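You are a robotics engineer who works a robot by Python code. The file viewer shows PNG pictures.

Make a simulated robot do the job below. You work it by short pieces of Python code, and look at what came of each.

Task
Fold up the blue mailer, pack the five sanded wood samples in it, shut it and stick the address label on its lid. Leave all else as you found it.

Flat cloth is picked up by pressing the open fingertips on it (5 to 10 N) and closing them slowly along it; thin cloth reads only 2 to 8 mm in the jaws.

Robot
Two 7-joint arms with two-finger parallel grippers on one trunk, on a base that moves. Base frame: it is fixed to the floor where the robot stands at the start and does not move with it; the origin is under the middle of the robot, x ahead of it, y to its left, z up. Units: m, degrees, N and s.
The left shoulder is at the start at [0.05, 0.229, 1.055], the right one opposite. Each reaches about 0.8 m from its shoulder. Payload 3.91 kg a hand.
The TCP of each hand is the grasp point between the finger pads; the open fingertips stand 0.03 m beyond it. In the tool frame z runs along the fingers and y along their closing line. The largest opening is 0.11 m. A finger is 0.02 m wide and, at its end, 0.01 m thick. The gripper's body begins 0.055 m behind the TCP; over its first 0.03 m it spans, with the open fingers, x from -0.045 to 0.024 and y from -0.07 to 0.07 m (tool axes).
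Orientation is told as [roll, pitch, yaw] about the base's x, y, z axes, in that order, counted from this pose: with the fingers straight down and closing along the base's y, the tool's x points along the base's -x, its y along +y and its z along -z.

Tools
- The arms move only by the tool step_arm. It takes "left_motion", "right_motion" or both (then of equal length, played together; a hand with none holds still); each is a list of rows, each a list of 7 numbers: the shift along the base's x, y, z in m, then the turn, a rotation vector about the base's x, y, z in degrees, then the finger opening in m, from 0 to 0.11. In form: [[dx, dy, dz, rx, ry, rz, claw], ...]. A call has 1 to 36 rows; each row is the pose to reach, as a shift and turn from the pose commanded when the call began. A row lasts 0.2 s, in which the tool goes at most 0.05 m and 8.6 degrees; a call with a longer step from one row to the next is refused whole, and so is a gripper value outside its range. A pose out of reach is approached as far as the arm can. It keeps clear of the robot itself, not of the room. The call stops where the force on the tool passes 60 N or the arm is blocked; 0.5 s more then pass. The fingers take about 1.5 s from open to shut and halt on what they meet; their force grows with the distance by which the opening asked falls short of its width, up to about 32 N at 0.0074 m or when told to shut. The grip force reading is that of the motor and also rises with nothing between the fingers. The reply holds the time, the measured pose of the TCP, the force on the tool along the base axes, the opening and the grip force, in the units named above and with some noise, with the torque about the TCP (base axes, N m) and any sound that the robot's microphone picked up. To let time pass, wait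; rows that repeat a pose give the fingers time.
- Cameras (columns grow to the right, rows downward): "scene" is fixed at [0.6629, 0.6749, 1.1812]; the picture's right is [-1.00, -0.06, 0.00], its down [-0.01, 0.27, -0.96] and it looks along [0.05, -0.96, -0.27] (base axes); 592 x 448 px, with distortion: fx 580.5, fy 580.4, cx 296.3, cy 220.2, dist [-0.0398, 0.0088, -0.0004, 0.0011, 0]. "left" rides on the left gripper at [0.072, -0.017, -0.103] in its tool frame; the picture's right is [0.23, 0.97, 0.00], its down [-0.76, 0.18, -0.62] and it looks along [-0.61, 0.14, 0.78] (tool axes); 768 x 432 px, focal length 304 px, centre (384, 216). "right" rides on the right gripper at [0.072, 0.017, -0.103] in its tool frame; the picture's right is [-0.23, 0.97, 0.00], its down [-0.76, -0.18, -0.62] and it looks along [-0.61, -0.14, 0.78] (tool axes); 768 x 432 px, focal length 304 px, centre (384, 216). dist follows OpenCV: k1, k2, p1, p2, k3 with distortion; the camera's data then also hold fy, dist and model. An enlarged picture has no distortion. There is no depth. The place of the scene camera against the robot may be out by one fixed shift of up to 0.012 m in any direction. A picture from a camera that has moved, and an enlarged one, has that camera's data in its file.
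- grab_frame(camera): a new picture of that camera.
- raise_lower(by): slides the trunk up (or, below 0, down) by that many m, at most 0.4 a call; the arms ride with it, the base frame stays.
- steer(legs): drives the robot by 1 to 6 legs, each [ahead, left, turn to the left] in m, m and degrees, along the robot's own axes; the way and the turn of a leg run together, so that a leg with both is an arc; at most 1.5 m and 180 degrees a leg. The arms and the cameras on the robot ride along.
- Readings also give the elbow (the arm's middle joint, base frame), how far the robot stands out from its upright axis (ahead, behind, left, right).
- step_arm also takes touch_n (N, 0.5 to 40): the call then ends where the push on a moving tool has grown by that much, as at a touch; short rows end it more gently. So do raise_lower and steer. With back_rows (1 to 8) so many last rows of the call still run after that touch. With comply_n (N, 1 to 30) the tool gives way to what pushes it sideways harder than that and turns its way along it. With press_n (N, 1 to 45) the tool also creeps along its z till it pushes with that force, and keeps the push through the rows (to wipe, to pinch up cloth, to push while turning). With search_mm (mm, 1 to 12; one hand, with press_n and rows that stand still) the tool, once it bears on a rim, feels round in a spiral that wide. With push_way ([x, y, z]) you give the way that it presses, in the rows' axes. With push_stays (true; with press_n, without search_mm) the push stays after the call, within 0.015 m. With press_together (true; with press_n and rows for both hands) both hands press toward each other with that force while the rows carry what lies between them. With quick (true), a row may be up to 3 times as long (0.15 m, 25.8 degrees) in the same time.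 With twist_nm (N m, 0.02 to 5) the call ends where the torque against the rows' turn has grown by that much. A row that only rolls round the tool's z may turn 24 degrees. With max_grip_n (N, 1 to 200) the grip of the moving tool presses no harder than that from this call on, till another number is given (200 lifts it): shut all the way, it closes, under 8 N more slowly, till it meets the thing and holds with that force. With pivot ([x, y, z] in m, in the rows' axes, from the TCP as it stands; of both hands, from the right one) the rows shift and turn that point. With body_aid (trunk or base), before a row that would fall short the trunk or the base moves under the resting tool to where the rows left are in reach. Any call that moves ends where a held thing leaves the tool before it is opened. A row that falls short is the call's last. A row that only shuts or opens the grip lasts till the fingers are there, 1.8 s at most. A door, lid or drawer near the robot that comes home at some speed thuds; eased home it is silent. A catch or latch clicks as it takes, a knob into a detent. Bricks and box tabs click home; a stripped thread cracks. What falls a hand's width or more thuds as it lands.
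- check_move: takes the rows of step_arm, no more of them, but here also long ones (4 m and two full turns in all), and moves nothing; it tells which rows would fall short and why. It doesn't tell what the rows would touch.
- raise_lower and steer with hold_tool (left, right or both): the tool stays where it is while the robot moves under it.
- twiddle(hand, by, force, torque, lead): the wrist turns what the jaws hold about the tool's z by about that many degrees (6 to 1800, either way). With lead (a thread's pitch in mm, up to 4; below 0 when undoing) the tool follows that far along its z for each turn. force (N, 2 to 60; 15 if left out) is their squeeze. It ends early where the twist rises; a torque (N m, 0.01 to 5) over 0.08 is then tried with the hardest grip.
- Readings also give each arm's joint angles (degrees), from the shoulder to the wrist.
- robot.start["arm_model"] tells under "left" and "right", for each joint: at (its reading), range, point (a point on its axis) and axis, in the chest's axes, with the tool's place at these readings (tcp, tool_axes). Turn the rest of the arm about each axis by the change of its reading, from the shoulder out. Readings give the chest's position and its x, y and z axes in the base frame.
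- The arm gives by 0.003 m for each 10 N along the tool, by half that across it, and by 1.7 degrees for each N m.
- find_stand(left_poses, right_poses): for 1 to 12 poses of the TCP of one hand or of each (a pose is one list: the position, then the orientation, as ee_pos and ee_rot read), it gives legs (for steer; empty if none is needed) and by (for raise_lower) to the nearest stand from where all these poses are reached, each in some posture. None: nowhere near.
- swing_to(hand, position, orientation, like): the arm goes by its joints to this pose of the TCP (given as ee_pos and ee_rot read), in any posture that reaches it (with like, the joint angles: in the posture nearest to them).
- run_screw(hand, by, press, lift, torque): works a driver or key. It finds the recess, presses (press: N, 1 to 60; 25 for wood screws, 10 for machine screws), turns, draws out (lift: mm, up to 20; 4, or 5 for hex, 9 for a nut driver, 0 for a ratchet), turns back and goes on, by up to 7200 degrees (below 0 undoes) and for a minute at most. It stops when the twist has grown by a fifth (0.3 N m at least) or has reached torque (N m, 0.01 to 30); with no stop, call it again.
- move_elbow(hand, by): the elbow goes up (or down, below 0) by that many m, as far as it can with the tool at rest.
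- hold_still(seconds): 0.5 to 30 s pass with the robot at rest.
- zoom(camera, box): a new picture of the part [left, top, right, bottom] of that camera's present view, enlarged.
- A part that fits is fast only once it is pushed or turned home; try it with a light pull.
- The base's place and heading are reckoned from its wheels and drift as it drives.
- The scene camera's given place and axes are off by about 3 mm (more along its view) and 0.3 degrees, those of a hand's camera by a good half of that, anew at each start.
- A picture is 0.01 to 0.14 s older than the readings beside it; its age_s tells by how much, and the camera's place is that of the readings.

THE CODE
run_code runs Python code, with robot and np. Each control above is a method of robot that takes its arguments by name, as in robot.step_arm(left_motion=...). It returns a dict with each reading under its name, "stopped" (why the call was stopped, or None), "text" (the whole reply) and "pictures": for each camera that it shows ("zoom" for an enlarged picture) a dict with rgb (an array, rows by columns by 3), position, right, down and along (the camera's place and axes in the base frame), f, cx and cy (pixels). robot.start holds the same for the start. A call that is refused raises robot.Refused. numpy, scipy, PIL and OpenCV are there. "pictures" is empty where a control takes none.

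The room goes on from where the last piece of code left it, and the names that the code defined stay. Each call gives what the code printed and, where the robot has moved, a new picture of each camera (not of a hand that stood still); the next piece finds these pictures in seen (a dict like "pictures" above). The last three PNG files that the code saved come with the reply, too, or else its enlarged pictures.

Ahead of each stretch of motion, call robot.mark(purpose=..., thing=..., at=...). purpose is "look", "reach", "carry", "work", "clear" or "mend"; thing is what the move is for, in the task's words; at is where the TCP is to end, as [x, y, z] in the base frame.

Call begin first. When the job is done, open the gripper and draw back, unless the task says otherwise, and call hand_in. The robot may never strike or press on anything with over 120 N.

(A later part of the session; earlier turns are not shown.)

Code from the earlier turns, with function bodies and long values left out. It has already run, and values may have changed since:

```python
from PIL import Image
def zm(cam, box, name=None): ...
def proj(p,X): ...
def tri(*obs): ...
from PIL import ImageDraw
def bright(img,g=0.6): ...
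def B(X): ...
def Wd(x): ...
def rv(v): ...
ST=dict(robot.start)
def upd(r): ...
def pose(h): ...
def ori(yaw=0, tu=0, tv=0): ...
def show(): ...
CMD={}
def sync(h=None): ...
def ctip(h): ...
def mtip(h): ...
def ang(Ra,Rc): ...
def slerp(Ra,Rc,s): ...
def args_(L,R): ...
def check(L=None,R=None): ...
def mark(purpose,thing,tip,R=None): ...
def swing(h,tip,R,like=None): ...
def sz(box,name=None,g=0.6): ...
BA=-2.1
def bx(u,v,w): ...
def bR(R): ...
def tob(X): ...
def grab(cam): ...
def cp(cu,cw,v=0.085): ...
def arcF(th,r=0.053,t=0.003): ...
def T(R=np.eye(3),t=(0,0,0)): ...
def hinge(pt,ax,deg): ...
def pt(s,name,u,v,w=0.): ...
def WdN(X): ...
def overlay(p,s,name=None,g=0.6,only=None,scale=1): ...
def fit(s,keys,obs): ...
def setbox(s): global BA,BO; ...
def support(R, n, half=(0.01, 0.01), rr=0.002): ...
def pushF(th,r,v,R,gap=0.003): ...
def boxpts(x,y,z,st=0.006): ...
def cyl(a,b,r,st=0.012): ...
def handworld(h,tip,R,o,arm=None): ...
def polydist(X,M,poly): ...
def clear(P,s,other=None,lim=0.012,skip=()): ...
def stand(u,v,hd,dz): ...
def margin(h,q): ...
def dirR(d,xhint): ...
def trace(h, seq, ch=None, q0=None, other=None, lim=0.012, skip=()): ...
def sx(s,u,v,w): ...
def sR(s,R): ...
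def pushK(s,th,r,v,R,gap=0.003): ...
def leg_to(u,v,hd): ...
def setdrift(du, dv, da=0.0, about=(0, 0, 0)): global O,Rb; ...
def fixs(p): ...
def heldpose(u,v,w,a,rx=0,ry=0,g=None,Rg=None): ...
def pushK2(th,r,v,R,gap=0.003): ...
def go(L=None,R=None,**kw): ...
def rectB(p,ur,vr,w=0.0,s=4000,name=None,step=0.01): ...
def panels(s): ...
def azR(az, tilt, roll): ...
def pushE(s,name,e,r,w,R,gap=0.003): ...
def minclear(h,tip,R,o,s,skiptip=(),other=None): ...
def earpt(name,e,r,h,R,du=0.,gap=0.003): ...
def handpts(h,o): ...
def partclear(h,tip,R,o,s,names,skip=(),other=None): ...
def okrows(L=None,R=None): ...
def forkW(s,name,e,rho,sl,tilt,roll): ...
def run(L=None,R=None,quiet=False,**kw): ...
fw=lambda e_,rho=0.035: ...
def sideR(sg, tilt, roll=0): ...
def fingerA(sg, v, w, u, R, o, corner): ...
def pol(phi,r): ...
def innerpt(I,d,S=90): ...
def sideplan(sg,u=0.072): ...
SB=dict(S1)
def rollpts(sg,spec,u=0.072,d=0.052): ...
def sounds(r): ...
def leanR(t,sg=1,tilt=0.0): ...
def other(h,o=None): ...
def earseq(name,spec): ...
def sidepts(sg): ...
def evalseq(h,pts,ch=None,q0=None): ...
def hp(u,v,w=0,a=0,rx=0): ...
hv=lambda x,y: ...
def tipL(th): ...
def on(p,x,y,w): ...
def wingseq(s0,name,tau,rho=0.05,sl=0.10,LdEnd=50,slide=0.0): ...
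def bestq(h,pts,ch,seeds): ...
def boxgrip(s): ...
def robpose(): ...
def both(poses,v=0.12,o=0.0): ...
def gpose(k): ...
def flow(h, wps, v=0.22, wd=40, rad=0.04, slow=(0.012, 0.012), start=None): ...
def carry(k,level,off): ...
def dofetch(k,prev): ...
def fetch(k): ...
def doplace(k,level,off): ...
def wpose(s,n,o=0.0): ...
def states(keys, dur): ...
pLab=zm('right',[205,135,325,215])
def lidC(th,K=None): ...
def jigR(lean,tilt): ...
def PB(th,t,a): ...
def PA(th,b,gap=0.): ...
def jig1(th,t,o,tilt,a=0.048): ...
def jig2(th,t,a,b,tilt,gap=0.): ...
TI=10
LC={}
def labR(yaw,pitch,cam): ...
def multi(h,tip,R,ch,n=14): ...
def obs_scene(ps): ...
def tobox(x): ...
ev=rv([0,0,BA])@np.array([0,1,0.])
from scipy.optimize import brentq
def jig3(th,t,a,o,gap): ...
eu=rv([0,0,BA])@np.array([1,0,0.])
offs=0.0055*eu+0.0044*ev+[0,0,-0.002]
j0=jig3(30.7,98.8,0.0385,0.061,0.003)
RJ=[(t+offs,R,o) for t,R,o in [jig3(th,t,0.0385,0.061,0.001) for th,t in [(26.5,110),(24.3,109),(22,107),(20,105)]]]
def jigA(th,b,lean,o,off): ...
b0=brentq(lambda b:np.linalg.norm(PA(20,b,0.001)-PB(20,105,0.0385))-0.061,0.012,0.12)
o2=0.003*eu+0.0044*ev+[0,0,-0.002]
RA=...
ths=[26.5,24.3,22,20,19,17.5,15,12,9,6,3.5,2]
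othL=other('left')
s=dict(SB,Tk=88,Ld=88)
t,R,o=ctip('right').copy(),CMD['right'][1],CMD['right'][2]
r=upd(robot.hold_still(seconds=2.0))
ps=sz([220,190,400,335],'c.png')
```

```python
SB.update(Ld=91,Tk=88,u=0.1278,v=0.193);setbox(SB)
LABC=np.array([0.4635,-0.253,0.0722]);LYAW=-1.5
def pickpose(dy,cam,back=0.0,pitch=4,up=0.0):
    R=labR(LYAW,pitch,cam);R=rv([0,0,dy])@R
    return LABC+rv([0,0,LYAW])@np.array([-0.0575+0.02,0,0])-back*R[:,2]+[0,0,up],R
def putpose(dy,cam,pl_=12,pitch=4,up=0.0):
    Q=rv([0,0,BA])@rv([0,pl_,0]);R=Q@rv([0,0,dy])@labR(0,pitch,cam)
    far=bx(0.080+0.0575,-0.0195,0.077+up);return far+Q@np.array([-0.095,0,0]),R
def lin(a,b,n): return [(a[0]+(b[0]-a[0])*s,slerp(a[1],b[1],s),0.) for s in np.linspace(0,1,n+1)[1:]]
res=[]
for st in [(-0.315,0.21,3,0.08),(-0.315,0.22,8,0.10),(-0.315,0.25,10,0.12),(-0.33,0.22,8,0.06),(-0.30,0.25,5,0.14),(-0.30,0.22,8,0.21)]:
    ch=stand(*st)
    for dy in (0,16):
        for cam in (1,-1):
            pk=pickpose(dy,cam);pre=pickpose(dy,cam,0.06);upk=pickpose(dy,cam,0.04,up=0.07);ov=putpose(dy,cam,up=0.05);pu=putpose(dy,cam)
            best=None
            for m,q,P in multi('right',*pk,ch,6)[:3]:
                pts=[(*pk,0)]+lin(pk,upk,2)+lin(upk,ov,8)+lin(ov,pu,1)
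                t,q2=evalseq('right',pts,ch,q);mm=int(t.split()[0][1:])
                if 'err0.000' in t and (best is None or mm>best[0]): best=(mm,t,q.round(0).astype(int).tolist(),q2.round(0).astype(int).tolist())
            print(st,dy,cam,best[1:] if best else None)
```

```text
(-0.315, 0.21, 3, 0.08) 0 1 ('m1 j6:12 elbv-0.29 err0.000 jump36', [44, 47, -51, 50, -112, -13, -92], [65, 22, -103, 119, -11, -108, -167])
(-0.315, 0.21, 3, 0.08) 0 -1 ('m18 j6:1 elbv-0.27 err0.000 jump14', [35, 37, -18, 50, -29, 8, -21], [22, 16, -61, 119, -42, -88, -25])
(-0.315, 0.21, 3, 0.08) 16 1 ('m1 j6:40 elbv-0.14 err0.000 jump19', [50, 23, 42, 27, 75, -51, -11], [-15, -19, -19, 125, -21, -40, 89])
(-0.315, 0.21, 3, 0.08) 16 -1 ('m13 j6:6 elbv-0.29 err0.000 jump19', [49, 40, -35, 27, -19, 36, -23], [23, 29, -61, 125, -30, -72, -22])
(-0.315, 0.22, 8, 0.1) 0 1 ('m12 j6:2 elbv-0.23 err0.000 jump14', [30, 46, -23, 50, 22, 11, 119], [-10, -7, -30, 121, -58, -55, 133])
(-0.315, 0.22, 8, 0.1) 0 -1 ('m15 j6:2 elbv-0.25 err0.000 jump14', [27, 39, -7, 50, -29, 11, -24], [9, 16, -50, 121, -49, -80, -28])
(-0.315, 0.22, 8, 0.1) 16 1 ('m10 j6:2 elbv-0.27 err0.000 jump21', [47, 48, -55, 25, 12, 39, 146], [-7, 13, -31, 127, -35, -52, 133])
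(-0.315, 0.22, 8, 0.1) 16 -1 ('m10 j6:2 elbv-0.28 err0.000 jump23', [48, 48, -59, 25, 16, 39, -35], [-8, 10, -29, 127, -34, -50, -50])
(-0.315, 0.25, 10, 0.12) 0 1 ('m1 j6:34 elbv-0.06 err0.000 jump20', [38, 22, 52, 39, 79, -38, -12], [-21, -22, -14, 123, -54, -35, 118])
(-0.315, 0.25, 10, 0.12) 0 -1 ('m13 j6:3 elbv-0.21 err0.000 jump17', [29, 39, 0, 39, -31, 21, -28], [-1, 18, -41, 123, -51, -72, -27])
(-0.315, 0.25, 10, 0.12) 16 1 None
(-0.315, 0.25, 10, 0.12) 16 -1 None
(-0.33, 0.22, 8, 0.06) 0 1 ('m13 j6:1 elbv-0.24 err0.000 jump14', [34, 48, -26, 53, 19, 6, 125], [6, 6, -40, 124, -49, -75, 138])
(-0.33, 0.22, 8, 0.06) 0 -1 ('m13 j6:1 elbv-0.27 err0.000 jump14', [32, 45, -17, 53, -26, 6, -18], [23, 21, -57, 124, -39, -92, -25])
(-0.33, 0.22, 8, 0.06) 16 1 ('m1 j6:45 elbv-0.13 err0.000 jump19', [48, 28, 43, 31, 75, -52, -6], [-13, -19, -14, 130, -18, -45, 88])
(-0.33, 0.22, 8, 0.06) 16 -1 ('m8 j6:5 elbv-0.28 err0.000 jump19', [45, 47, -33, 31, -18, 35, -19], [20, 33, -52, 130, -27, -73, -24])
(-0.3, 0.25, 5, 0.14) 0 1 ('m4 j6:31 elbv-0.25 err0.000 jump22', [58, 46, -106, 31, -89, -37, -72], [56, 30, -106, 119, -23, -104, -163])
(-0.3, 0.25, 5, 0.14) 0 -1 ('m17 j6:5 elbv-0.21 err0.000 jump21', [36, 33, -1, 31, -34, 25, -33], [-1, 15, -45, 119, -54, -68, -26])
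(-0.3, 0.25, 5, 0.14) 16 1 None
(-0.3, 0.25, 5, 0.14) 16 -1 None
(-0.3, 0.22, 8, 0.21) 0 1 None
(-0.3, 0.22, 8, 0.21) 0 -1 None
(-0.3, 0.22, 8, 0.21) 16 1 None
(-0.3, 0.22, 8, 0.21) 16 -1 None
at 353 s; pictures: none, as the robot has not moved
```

```python
def ride(pose_,a,b):
    # pose fixed to the robot at stand a, seen when the robot is at stand b
    Q=rv([0,0,b[2]-a[2]]);return np.array([b[0],b[1],0])+Q@(pose_[0]-np.array([a[0],a[1],0])),Q@pose_[1]
S0=(-0.316,0.248,-7);SP=(-0.285,0.175,8);SQ=(-0.36,0.27,-4)
Rn=CMD['right'][1];tn=ctip('right');pre=pickpose(0,-1,0.075,up=0.02);pk=pickpose(0,-1)
mid=(np.array([0.13,-0.03,0.17]),slerp(Rn,labR(-16,4,-1),0.45))
F1=flow('right',[(tn+[0,0,0.06],Rn,0.08),(*mid,0.04)],v=0.2)
q=trace('right',[(str(i),*e,SB) for i,e in enumerate(F1) if i%3==2 or i==len(F1)-1],lim=0.012)
m2=ride(mid,S0,SP);print(m2[0]);chP=stand(*SP,0.21)
F2=flow('right',[(pre[0]+[-0.05,0.03,0.04],slerp(m2[1],pre[1],0.8),0.03),(*pre,0.03)],v=0.2,start=(*m2,0.04))
q=trace('right',[(str(i),*e,SB) for i,e in enumerate(F2) if i%2==1]+[('pk',*pk,0.03,SB),('up',*pickpose(0,-1,0.06,up=0.07),0,SB)],ch=chP,q0=q,lim=0.015)
upk=pickpose(0,-1,0.06,up=0.07);m3=ride(upk,SP,SQ);print(m3[0]);chQ=stand(*SQ,0.21)
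ov=putpose(0,-1,up=0.04);pu=putpose(0,-1)
q=trace('right',[(str(i),*e,SB) for i,e in enumerate(lin(m3,ov,6)+lin(ov,pu,1))],ch=chQ,q0=q,lim=0.015)
```

```text
2 q [  97   15 -122   96   85  -48   -8] m24  elb [-0.   -0.09  0.49] 
5 q [ 100   37 -125  118   50  -54   10] m21  elb [-0.06 -0.19  0.49] 
8 q [ 100   53 -129  127   27  -58   13] m17  elb [-0.13 -0.24  0.48] 
9 q [ 100   55 -130  127   24  -58   14] m16  elb [-0.14 -0.25  0.48] 
[0.2178 0.0219 0.17  ]
1 q [  97   61 -131  126   13  -56   16] m15  elb [-0.   -0.28  0.47] 
3 q [  92   70 -133  121   -7  -50   22] m14  elb [-0.04 -0.31  0.45] 
5 q [  85   74 -132  111  -30  -47   38] m14  elb [-0.07 -0.32  0.44] 
7 q [  78   71 -132   96  -50  -51   60] m14  elb [-0.06 -0.32  0.43] 
9 q [  69   62 -131   78  -55  -58   74] m15  elb [-0.02 -0.29  0.39] 
11 q [  65   57 -130   69  -55  -60   79] m16  elb [-0.01 -0.27  0.38] 
pk q [  58   40 -129   37  -56  -50   95] m17  elb [ 0.02 -0.2   0.32] 
up q [  73   63 -129   77  -55  -54   74] m17  elb [-0.02 -0.29  0.41] 
[ 0.1885 -0.2815  0.1464]
0 q [  74   61 -129   89  -47  -59   60] m18  elb [-0.19 -0.24  0.41] 
1 q [  74   57 -128   98  -39  -65   50] m18  elb [-0.17 -0.22  0.4 ] 
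2 q [  74   50 -126  103  -32  -72   42] m20  elb [-0.14 -0.2   0.39] 
3 q [  72   41 -124  105  -25  -78   36] m23  elb [-0.11 -0.17  0.38] 
4 q [  70   31 -120  105  -19  -84   31] m26  elb [-0.08 -0.12  0.36] 
5 q [  68   20 -117  101  -13  -88   28] m27  elb [-0.06 -0.07  0.34] 
6 q [  64   18 -119   94  -16  -85   31] m28  elb [-0.07 -0.06  0.32] tip-Ld:7 fing-Ld:10
at 353 s; pictures: none, as the robot has not moved
```

```python
RPr=bR(ori(-90,18,-12));tL=ctip('left').copy()
FL=flow('left',[(tL+[0,0,0.05],CMD['left'][1],0.06),(np.array([0.19,0.36,0.19]),RPr,0.0)],v=0.15)
mark('clear','blue mailer',mid[0],mid[1])
r=go(FL,F1);show();print(sounds(r))
ps=sz([220,190,400,335]);Image.fromarray(bright(ps['rgb'],0.6)).resize((1184,900),Image.BICUBIC).save('c.png')
```

```text
[sync right, off by [-0.0033  0.0001 -0.0008]]
left tip [0.1911 0.3591 0.1903] z [ 0.283 -0.233 -0.931] x [ 0.104  0.972 -0.211] open 0.0 gf 25.7 F [-0.3 -0.1 -0.1] elbow [-0.01   0.676  0.427] q [80.1, 52.5, -90.3, 111.6, 71.0, -65.8, -24.9]
right tip [ 0.1267 -0.0299  0.1693] z [ 0.684 -0.055 -0.728] x [-0.144 -0.988 -0.061] open 0.0395 gf 0.1 F [ 0.1 -1.   0.4] elbow [-0.148 -0.259  0.46 ] q [93.7, 57.9, -123.4, 128.3, 23.0, -59.7, 10.1]
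stopped None chest [-0.315  0.247  0.462] clock 355.6
[]
at 356 s; pictures: scene, right, left, c.png
```

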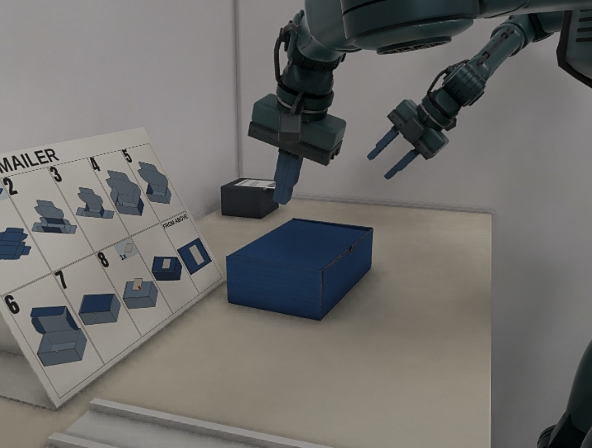

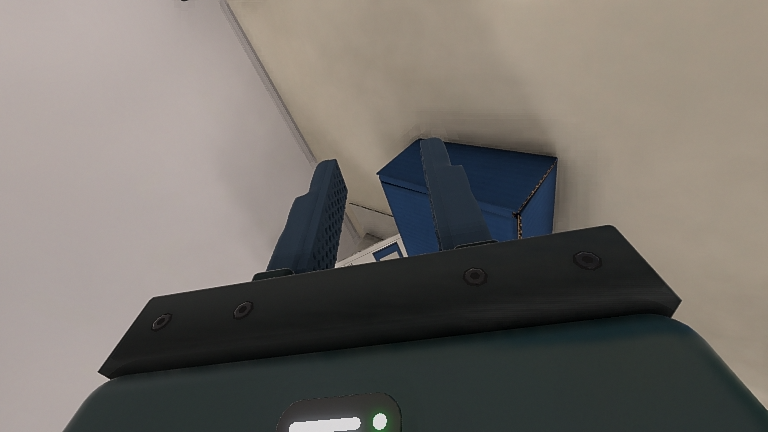

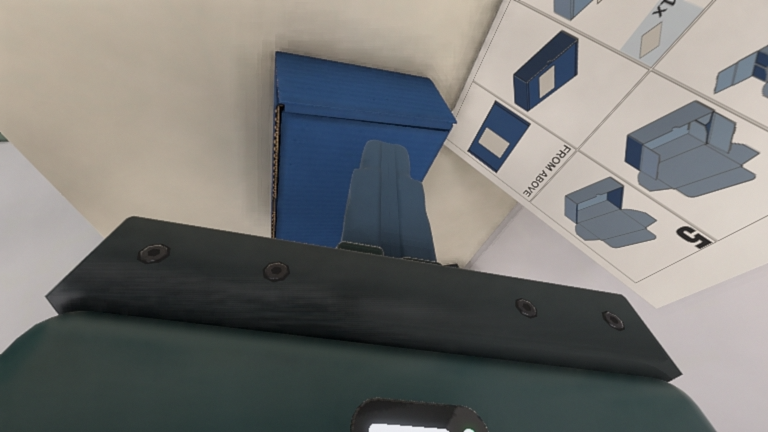

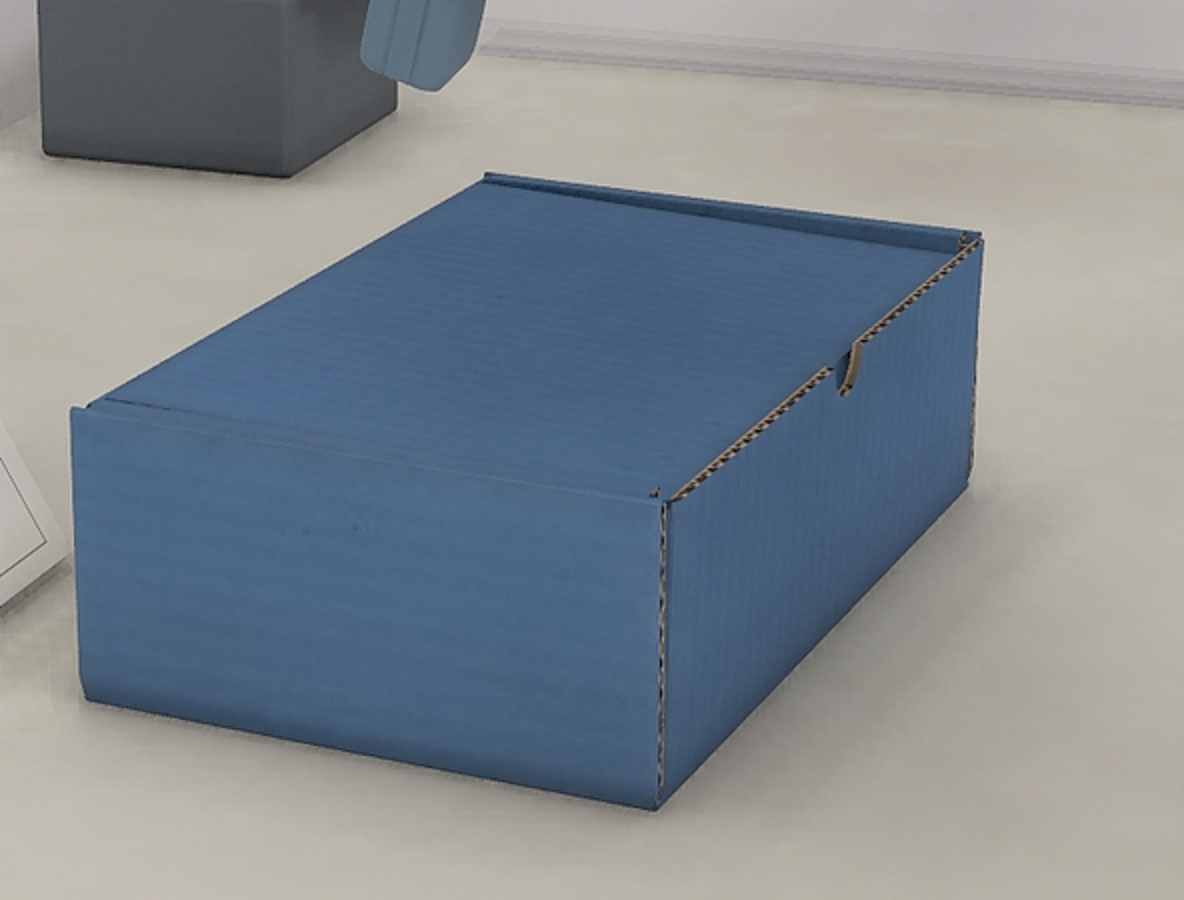

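```python
pSB=ps
SP=(-0.278,0.188,8);mark('reach','address label',pk[0],pk[1])
r=upd(robot.steer(legs=[leg_to(*SP)]));sync();print(r['stopped'],robpose());show()
pre=pickpose(0,-1,0.075,up=0.022)
F2=flow('right',[(pre[0]+[-0.04,0.045,0.035],slerp(CMD['right'][1],pre[1],0.85),0.032),(*pre,0.032)],v=0.2)
trace('right',[(str(i),*e,SB) for i,e in enumerate(F2) if i%2==1 or i==len(F2)-1],lim=0.015);print(okrows(None,F2))
```

```text
stopped in leg 1: the robot was blocked (the scanner: something stands in the base's way); the commanded pose is now the measured one (np.float64(-0.28280742132941006), np.float64(0.2000565189661724), np.float64(5.0))
left tip [0.1884 0.4136 0.1896] z [ 0.324 -0.17  -0.931] x [-0.102  0.972 -0.213] open 0.0 gf 24.8 F [-0.5  0.1  0.2] elbow [-0.07   0.682  0.427] q [80.2, 52.5, -90.3, 111.7, 71.0, -65.8, -24.9]
right tip [0.2086 0.0189 0.1704] z [ 0.679  0.091 -0.729] x [ 0.066 -0.996 -0.063] open 0.0395 gf 0.0 F [-0.  -0.3 -0.5] elbow [-0.012 -0.261  0.461] q [93.7, 57.8, -123.4, 128.2, 23.1, -59.8, 10.1]
stopped stopped in leg 1: the robot was blocked (the scanner: something stands in the base's way); the commanded pose is now the measured one chest [-0.282  0.198  0.461] clock 360.0
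1 q [  91   63 -125  126   12  -56   12] m17  elb [-0.03 -0.28  0.45] 
3 q [  84   70 -125  118  -12  -49   22] m21  elb [-0.07 -0.3   0.44] 
5 q [  76   71 -124  104  -38  -46   44] m22  elb [-0.08 -0.3   0.42] 
7 q [  69   65 -124   84  -56  -52   67] m22  elb [-0.06 -0.29  0.4 ] 
9 q [  64   58 -124   69  -60  -55   79] m22  elb [-0.03 -0.27  0.37] 
10 q [  63   56 -124   65  -61  -55   81] m22  elb [-0.03 -0.26  0.37] 
OK
at 360 s; pictures: scene, right, left
```

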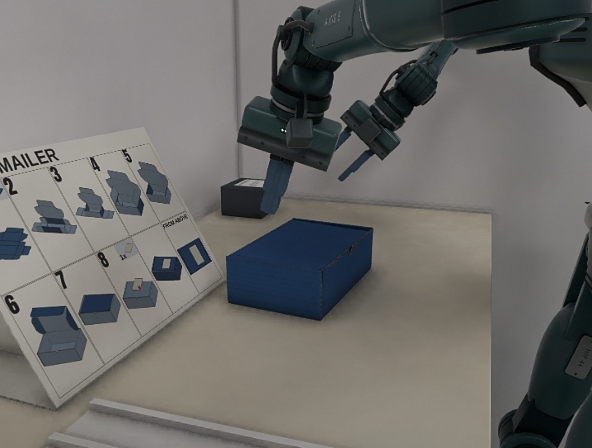

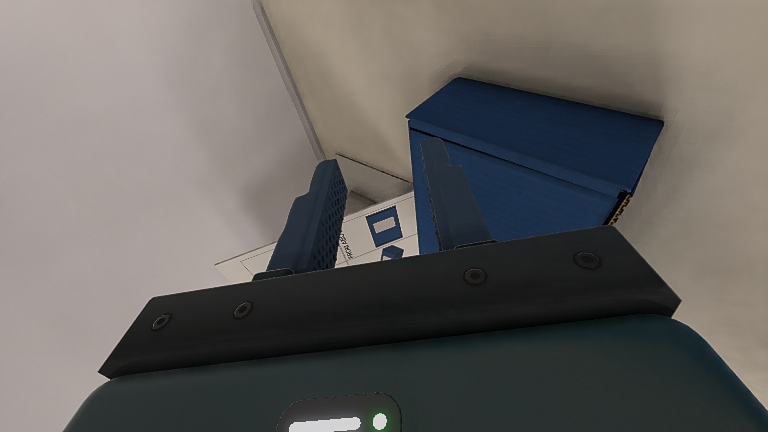

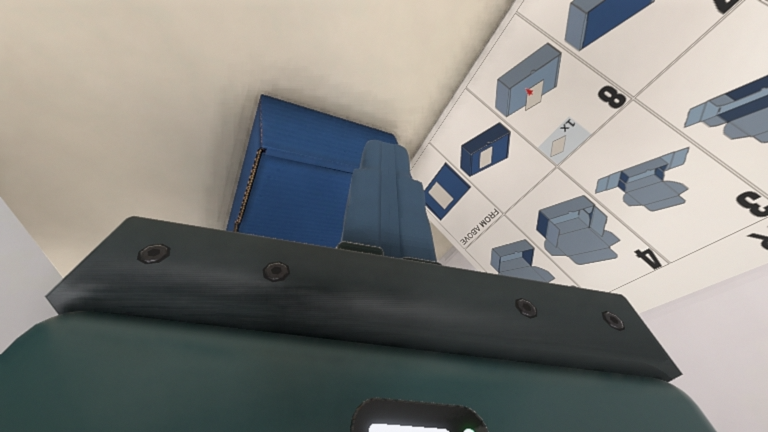

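```python
print(r['text'][-500:])
for pitch in (4,7):
    pk=pickpose(0,-1,pitch=pitch);pre=pickpose(0,-1,0.075,pitch=pitch,up=0.022)
    F2=flow('right',[(pre[0]+[-0.04,0.045,0.035],slerp(CMD['right'][1],pre[1],0.85),0.032),(*pre,0.032)],v=0.2)
    F3=lin(pre,(pk[0]+[0.006,0,0],pk[1]),4);print(pitch,okrows(None,F2+F3))
    trace('right',[(str(i),*e,SB) for i,e in enumerate(F3)],q0=[63,56,-124,65,-61,-55,81],lim=0.02)
```

```text
t_joint angles: [93.7, 57.8, -123.4, 128.2, 23.1, -59.8, 10.1]
right_elbow: [0.3737, -0.6373, 1.2626]
trunk travel left (down, up): [-0.483, 0.02]
robot x, y, heading: [0.232, -0.1212, -10.1]
stands out: [0.515, 0.295, 0.524, 0.55]
chest position: [0.2323, -0.1238, 1.2633]
chest axes: [[0.9846, -0.1751, 0.0], [0.1751, 0.9846, 0.0], [0.0, 0.0, 1.0]]
stops so far: 1
stopped in leg 1: the robot was blocked (the scanner: something stands in the base's way); the commanded pose is now the measured one
4 OK
0 q [  62   52 -124   58  -61  -53   85] m23  elb [-0.02 -0.25  0.36] 
1 q [  60   48 -124   50  -62  -51   89] m23  elb [-0.01 -0.23  0.34] 
2 q [  58   42 -124   39  -63  -48   95] m22  elb [ 0.   -0.2   0.32] 
3 q [  54   34 -126   21  -66  -45  106] m19  elb [ 0.01 -0.17  0.29] 
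7 OK
0 q [  64   54 -124   62  -60  -49   82] m22  elb [-0.02 -0.25  0.37] 
1 q [  63   50 -124   53  -61  -47   87] m22  elb [-0.01 -0.23  0.35] 
2 q [  61   44 -124   43  -63  -45   93] m22  elb [ 0.   -0.21  0.34] 
3 q [  57   37 -126   29  -66  -42  102] m21  elb [ 0.01 -0.18  0.31]
at 360 s; pictures: scene
```

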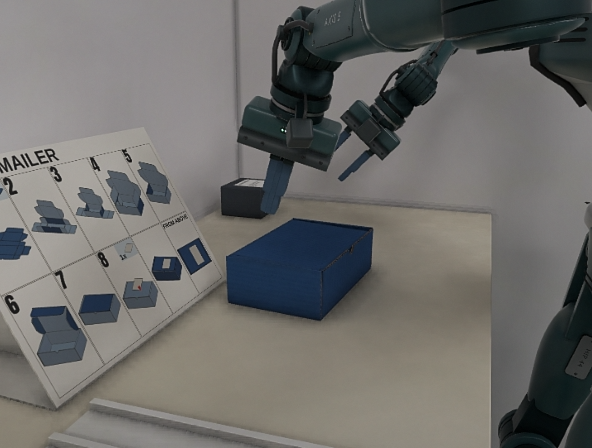

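```python
PI=2.5;pk=pickpose(0,-1,pitch=PI);pre=pickpose(0,-1,0.06,pitch=PI,up=0.022)
F2=flow('right',[(pre[0]+[-0.045,0.045,0.035],slerp(CMD['right'][1],pre[1],0.85),0.032),(*pre,0.032)],v=0.2)
mark('reach','address label',pk[0],pk[1]);r=go(None,F2);show()
pr=grab('right');Image.fromarray(bright(pr['rgb'],0.7)).resize((1536,864),Image.BICUBIC).save('a.png')
pzs=sz([215,150,345,235]);Image.fromarray(bright(pzs['rgb'],0.7)).resize((1184,900),Image.BICUBIC).save('c.png')
```

```text
stops so far: 1
left tip [0.1884 0.4137 0.1896] z [ 0.324 -0.17  -0.931] x [-0.102  0.972 -0.213] open 0.0 gf 24.9 F [-0.6 -0.3  0.3] elbow [-0.072  0.679  0.426] q [80.2, 52.5, -90.3, 111.7, 71.0, -65.9, -24.9]
right tip [ 0.3663 -0.2489  0.0984] z [ 0.999 -0.026 -0.04 ] x [-0.026 -1.     0.002] open 0.0328 gf 0.0 F [-0.2 -0.5  0.1] elbow [-0.028 -0.248  0.351] q [59.2, 53.8, -119.1, 59.5, -63.7, -53.8, 82.8]
stopped None chest [-0.282  0.198  0.461] clock 362.7
at 363 s; pictures: scene, right, a.png, c.png
```

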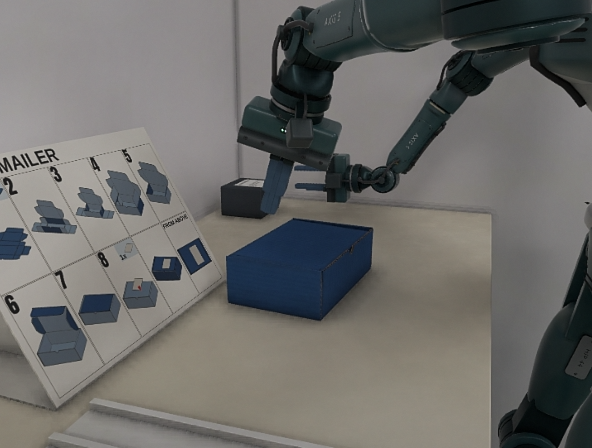

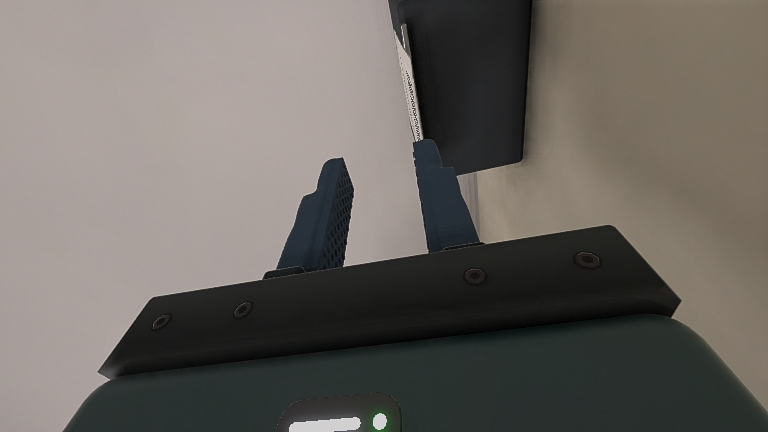

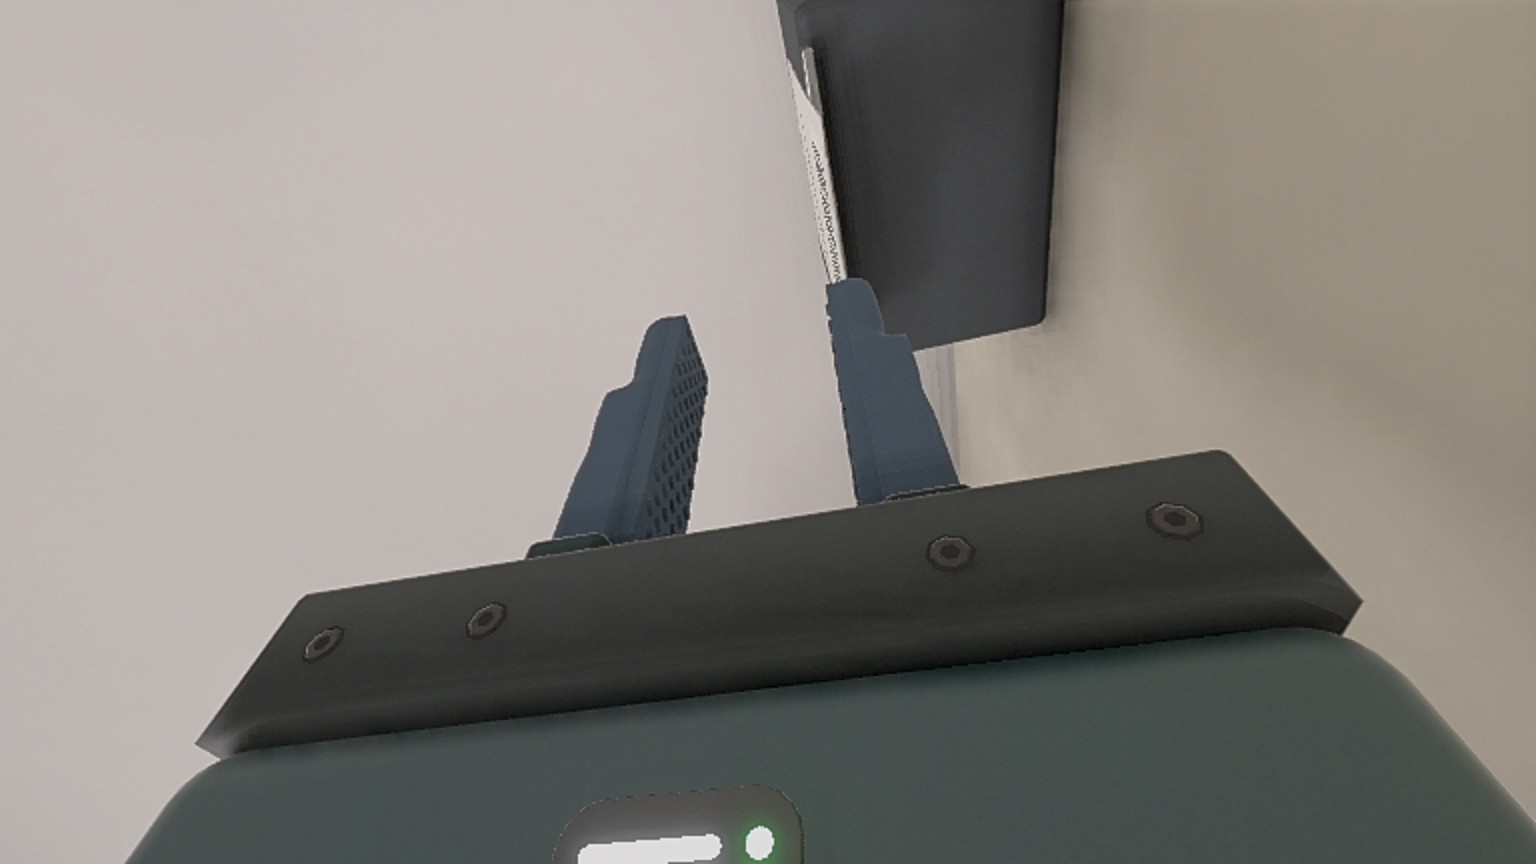

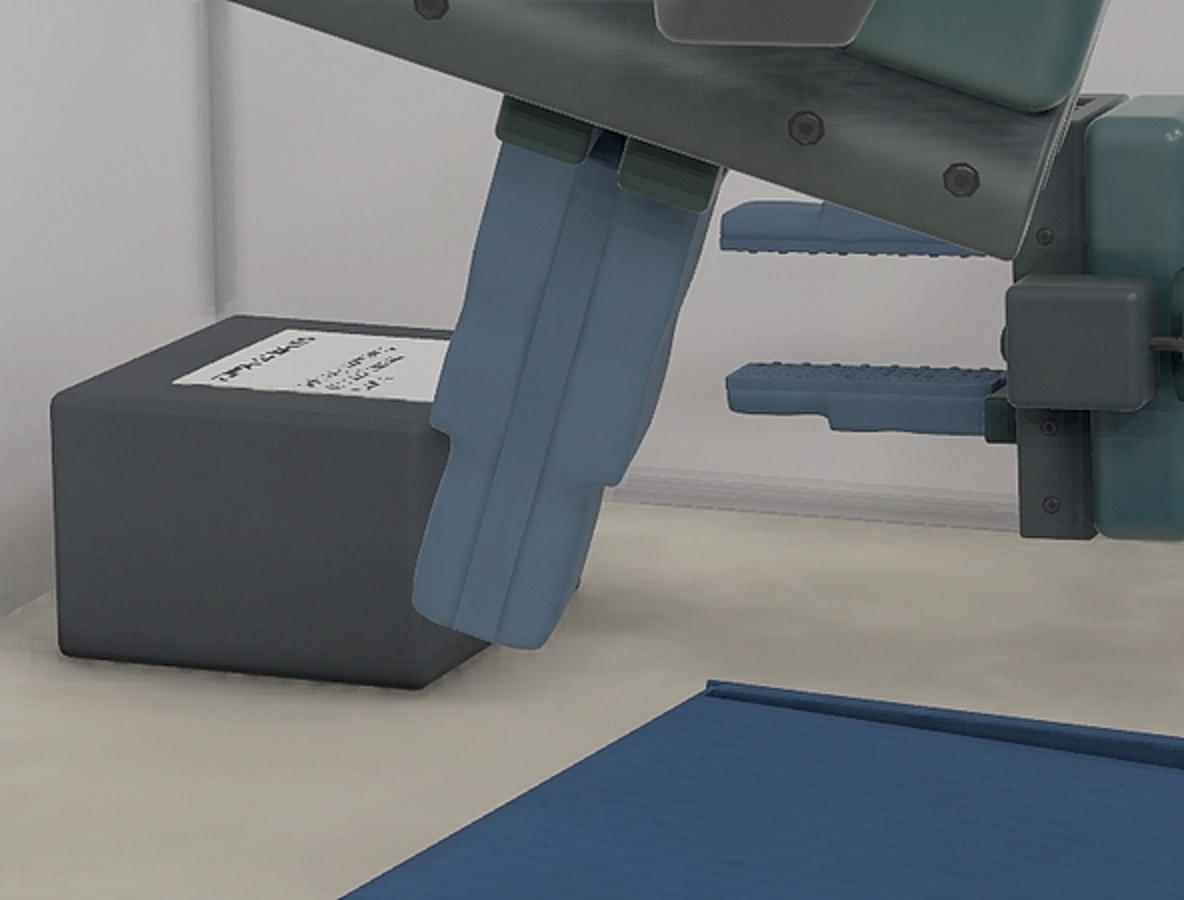

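```python
pz=zm('right',[350,0,470,170]);im=Image.fromarray(bright(pz['rgb'],0.6)).resize((1536,864),Image.BICUBIC);d=ImageDraw.Draw(im)
for k,X in LC.items():
    q=proj(pz,Wd(X))[0]*2+0.5;d.ellipse([q[0]-4,q[1]-4,q[0]+4,q[1]+4],outline='red');d.text((q[0]+6,q[1]),k,fill='red');print(k,q.round(0))
im.save('a.png')
pR,RR=pose('right')
for sx in (-1,1):
    for sy in (-1,1): print(sx,sy,(proj(pzs,Wd(mtip('right')+RR[:,0]*0.01*sx+RR[:,1]*0.0164*sy))[0]*2+0.5).round(0))
print({k:(proj(pzs,Wd(X))[0]*2+0.5).round(0) for k,X in LC.items()})
print('disp bottom',on(pr,*hv(1045,321),-0.003))
```

```text
nl [874. 889.]
nr [770. 288.]
fr [689. 133.]
fl [770. 602.]
-1 -1 [730. 246.]
-1 1 [735. 366.]
1 -1 [755. 233.]
1 1 [760. 352.]
{'nl': array([557., 413.]), 'nr': array([663., 355.]), 'fr': array([287., 326.]), 'fl': array([174., 378.])}
disp bottom [ 0.4426 -0.1899 -0.003 ]
at 363 s; pictures: a.png
```

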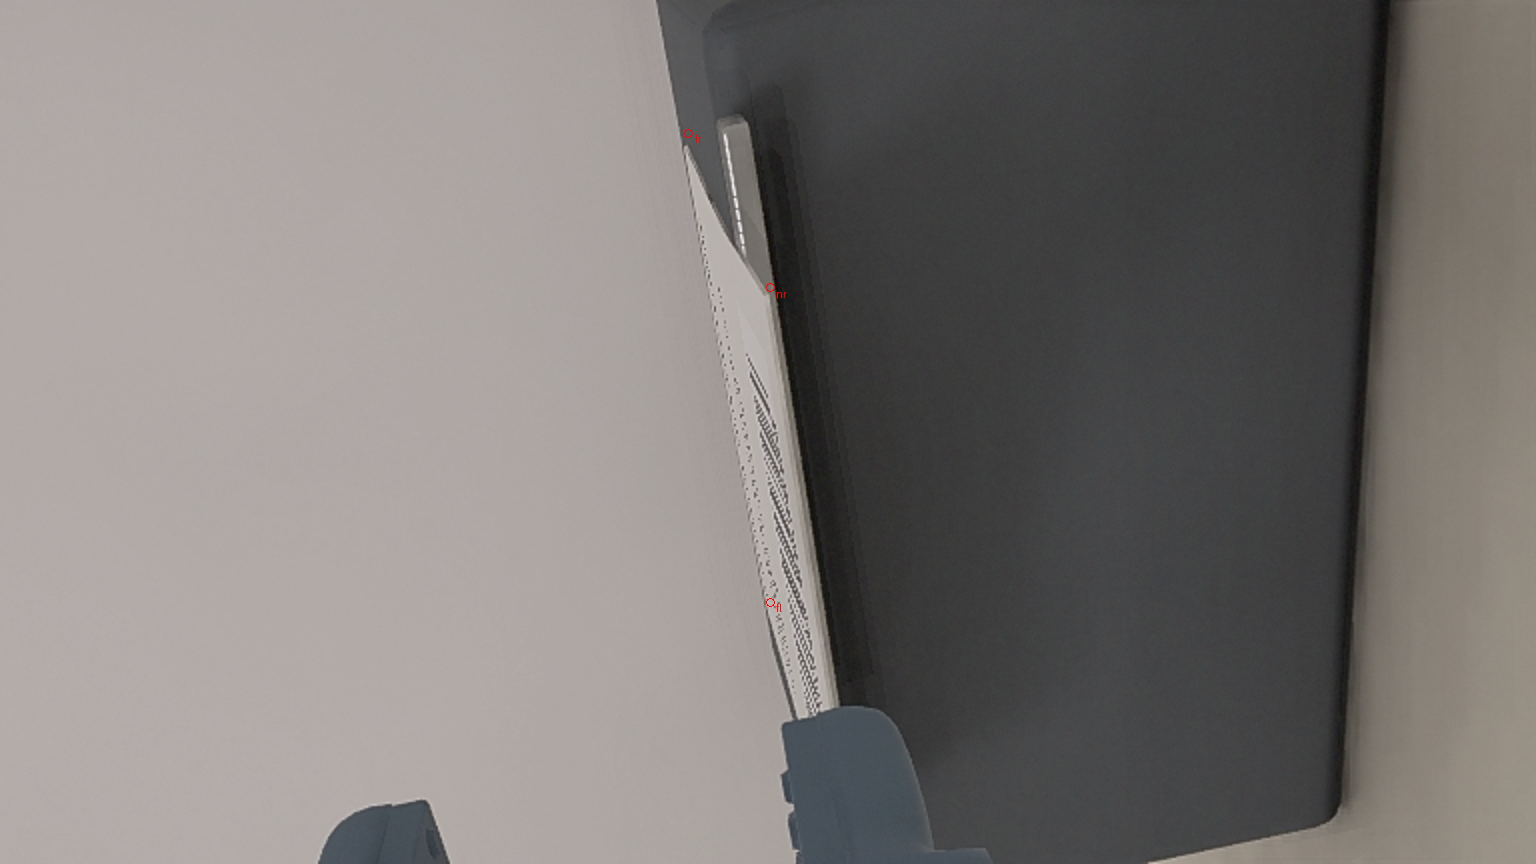

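```python
X,e=tri((pz,*hv(724,121)),(pLab,*hv(263,688)));print('bar',B(X),e)
tP=np.array([0.425,-0.2515,0.0722]);Rp=pk[1]
F3=flow('right',[(tP-0.035*Rp[:,2],Rp,0.026),(tP,Rp,0.022)],v=0.08,rad=0.012)
mark('reach','address label',tP,Rp);r=go(None,F3+[(tP,Rp,0.0)]);show()
pr=grab('right');Image.fromarray(bright(pr['rgb'],0.7)).resize((1536,864),Image.BICUBIC).save('a.png')
```

```text
bar [ 0.4282 -0.3015  0.0732] [0.0002, 0.0002]
stops so far: 1
left tip [0.1881 0.4138 0.1896] z [ 0.324 -0.17  -0.931] x [-0.102  0.972 -0.213] open 0.0 gf 25.1 F [0.4 0.2 0. ] elbow [-0.072  0.68   0.427] q [80.2, 52.5, -90.3, 111.7, 71.0, -65.9, -24.9]
right tip [ 0.4254 -0.2515  0.0743] z [ 0.999 -0.028 -0.037] x [-0.028 -1.    -0.002] open 0.0002 gf 32.2 F [-0.9  0.4  2.4] elbow [ 0.003 -0.174  0.294] q [52.6, 35.0, -119.7, 23.3, -69.7, -46.6, 103.7]
stopped None chest [-0.282  0.198  0.461] clock 365.0
at 365 s; pictures: scene, right, a.png
```

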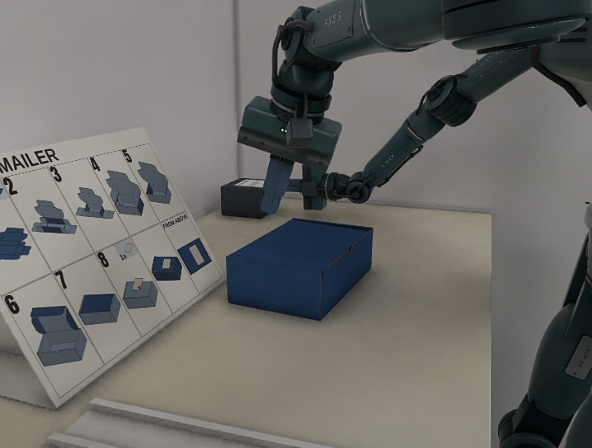

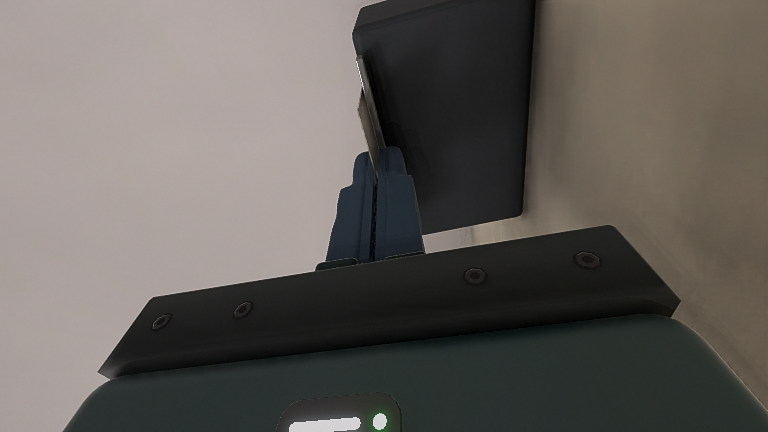

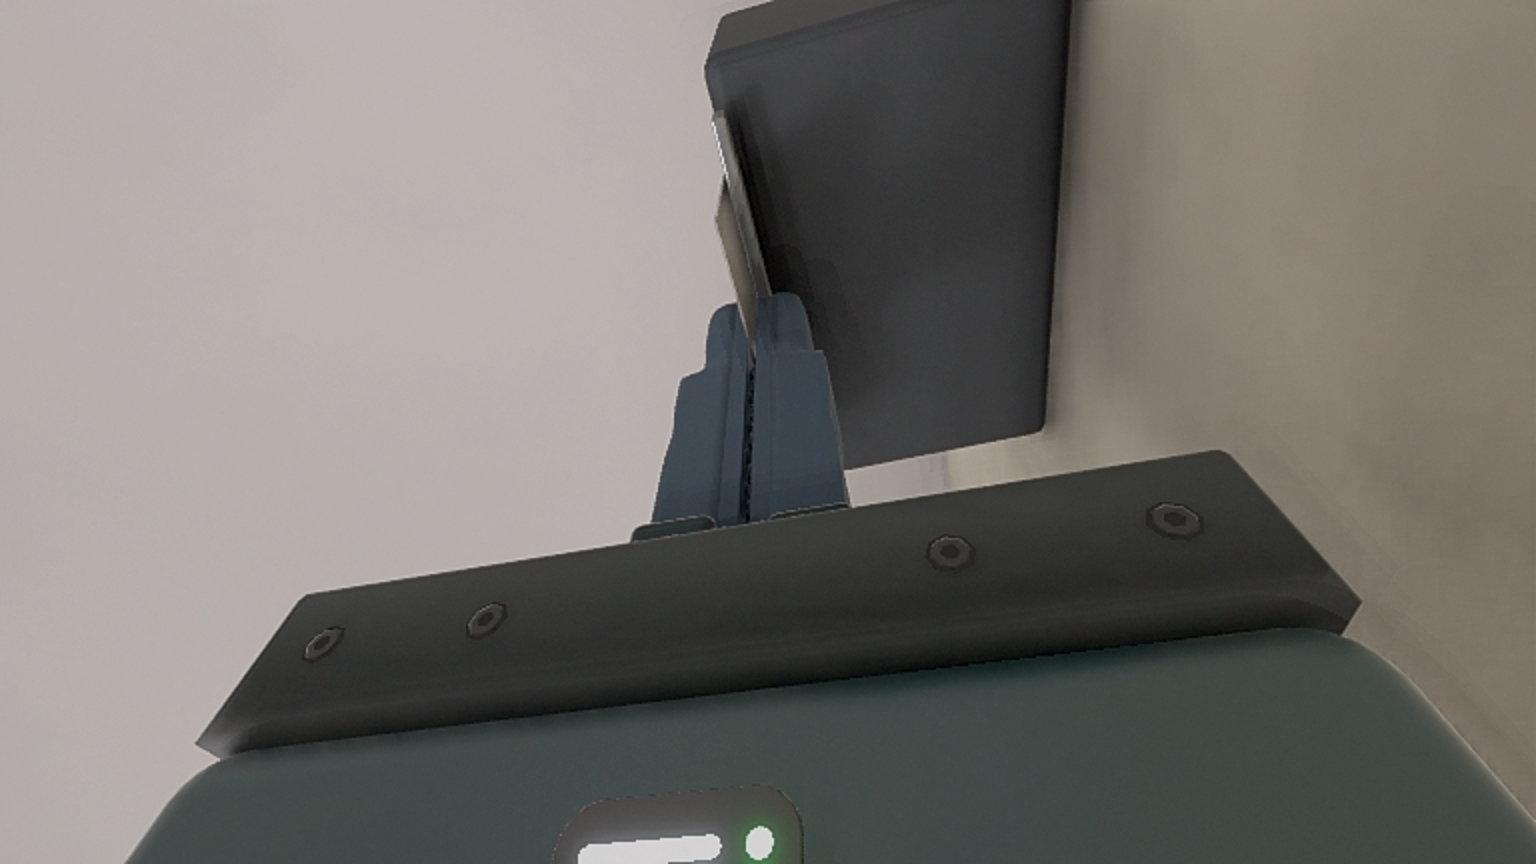

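```python
t=ctip('right').copy();Rp=CMD['right'][1]
mark('carry','address label',t+[-0.09,0.02,0.08],Rp)
r=go(None,[(t+[-0.002,0,0.004],Rp,0.),(t+[-0.007,0,0.009],Rp,0.),(t+[-0.015,0,0.015],Rp,0.),(t+[-0.025,0,0.022],Rp,0.)]);show();print(sounds(r))
pzs=sz([205,150,335,235]);Image.fromarray(bright(pzs['rgb'],0.7)).resize((1184,900),Image.BICUBIC).save('c.png')
```

```text
stops so far: 1
left tip [0.1884 0.4137 0.1895] z [ 0.324 -0.17  -0.931] x [-0.102  0.972 -0.213] open 0.0 gf 24.8 F [-0.1 -0.2 -0.2] elbow [-0.074  0.681  0.426] q [80.2, 52.5, -90.3, 111.7, 71.0, -65.9, -24.9]
right tip [ 0.3998 -0.252   0.0948] z [ 0.999 -0.028 -0.042] x [-0.028 -1.    -0.002] open 0.0001 gf 32.5 F [ 0.  -0.9  0.5] elbow [-0.013 -0.229  0.336] q [57.9, 47.6, -117.3, 47.6, -66.0, -49.3, 89.0]
stopped None chest [-0.282  0.198  0.461] clock 366.3
[]
at 366 s; pictures: scene, right, c.png
```

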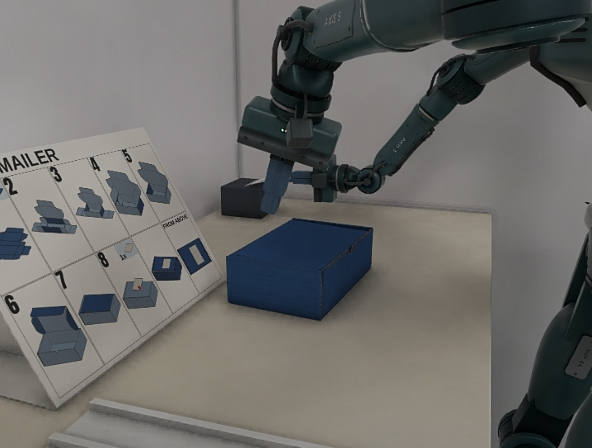

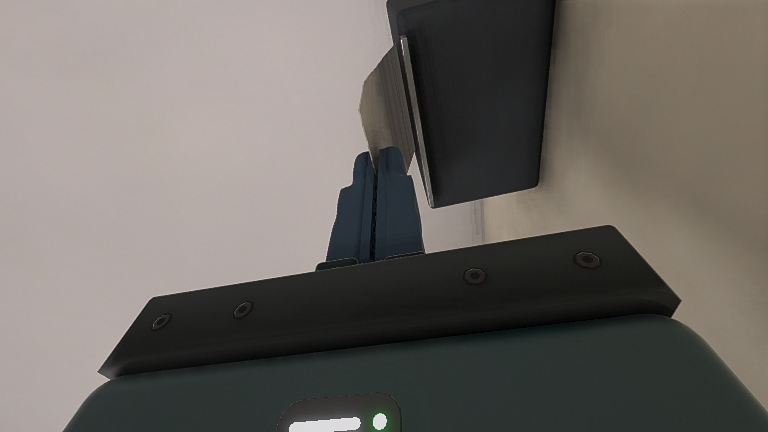

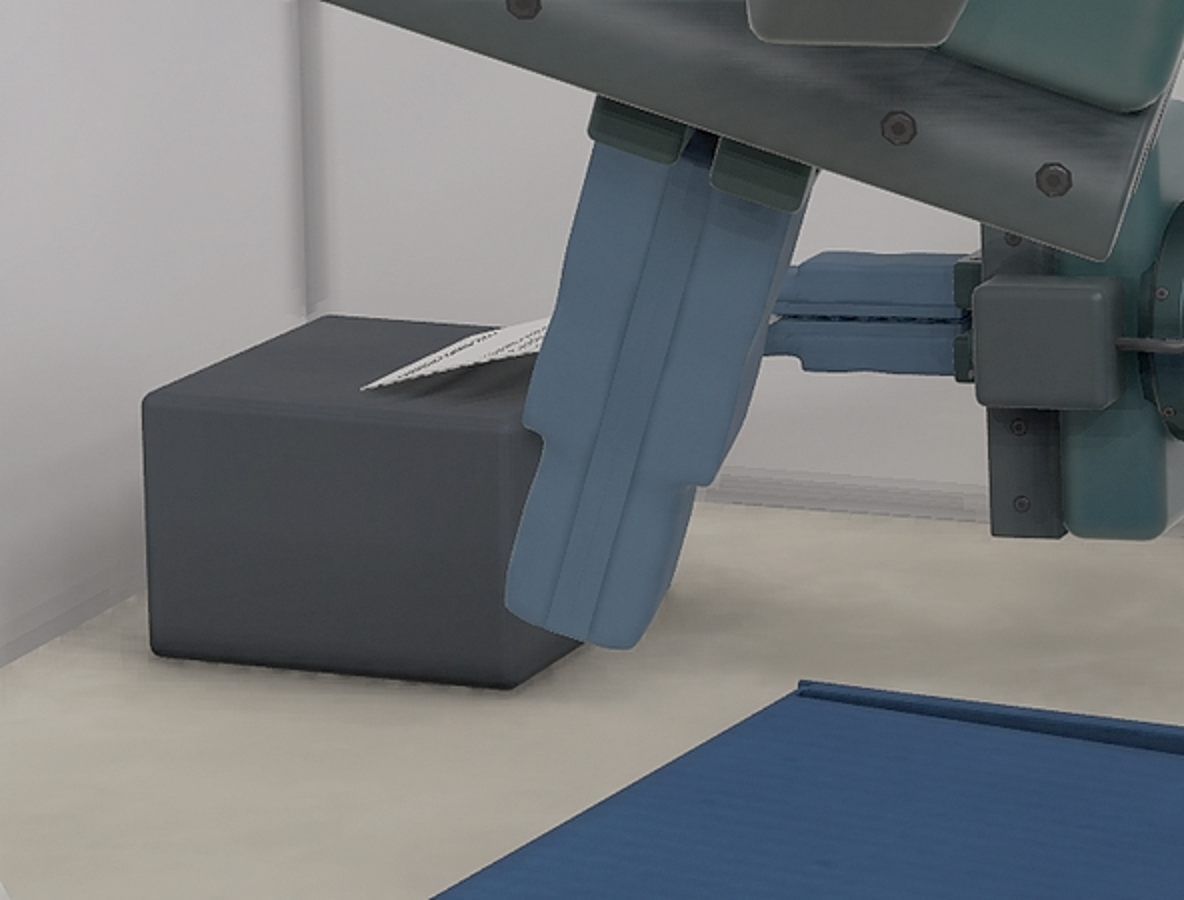

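```python
setbox(SB)
def putp(pitch,h,u=0.0425): return bx(u,-0.0195,0.0765+h),labR(BA,pitch,-1)
for pitch in (15,22,30):
    ov=putp(pitch,0.075);pu=putp(pitch,0.012);wd_=(pu[0]-0.035*pu[1][:,2],pu[1])
    F=flow('right',[(np.array([0.33,-0.20,0.16]),slerp(Rp,ov[1],0.25),0.),(*ov,0.)],v=0.2)+lin(ov,pu,3)+lin(pu,wd_,1)
    print(pitch,okrows(None,F))
    trace('right',[(str(i),*e,SB) for i,e in enumerate(F) if i in(4,8,len(F)-5,len(F)-2,len(F)-1)],lim=0.012)
```

```text
15 OK
4 q [  69   66 -118   96  -47  -57   51] m28  elb [-0.06 -0.29  0.4 ] 
8 q [  65   54 -117  114  -32  -81   33] m30  elb [-0.02 -0.25  0.37] 
15 q [  55   19 -108  112  -22 -110   19] m4  elb [ 0.03 -0.09  0.28] 
18 q [  49   17 -112  101  -26 -105   25] m10  elb [ 0.02 -0.08  0.26] tip-Ld:0 fing-F:7 fing-Ld:1 fing-Tk:6
19 q [  48   16 -113  105  -27 -111   24] m4  elb [ 0.01 -0.07  0.25] tip-F:12 tip-Ld:9 tip-Tk:12
22 OK
4 q [  71   67 -119   97  -44  -55   50] m28  elb [-0.06 -0.29  0.41] 
8 q [  68   55 -118  116  -27  -78   31] m28  elb [-0.02 -0.25  0.38] 
15 q [  58   20 -108  115  -12 -109   20] m5  elb [ 0.05 -0.09  0.3 ] 
18 q [  53   18 -112  105  -16 -103   26] m11  elb [ 0.03 -0.08  0.28] tip-Ld:0 fing-F:11 fing-Ld:5 fing-Tk:10
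19 q [  52   17 -112  110  -17 -110   25] m5  elb [ 0.03 -0.08  0.27] 
30 OK
4 q [  73   68 -120   99  -41  -52   48] m27  elb [-0.06 -0.29  0.41] 
8 q [  72   56 -119  118  -20  -75   29] m26  elb [-0.01 -0.26  0.39] 
15 q [  64   20 -107  117    1 -106   22] m8  elb [ 0.06 -0.09  0.32] 
18 q [  58   19 -112  108   -4 -101   27] m14  elb [ 0.05 -0.09  0.3 ] tip-Ld:0 fing-Ld:9
19 q [  58   18 -112  114   -5 -107   26] m7  elb [ 0.04 -0.08  0.29]
at 366 s; pictures: scene
```

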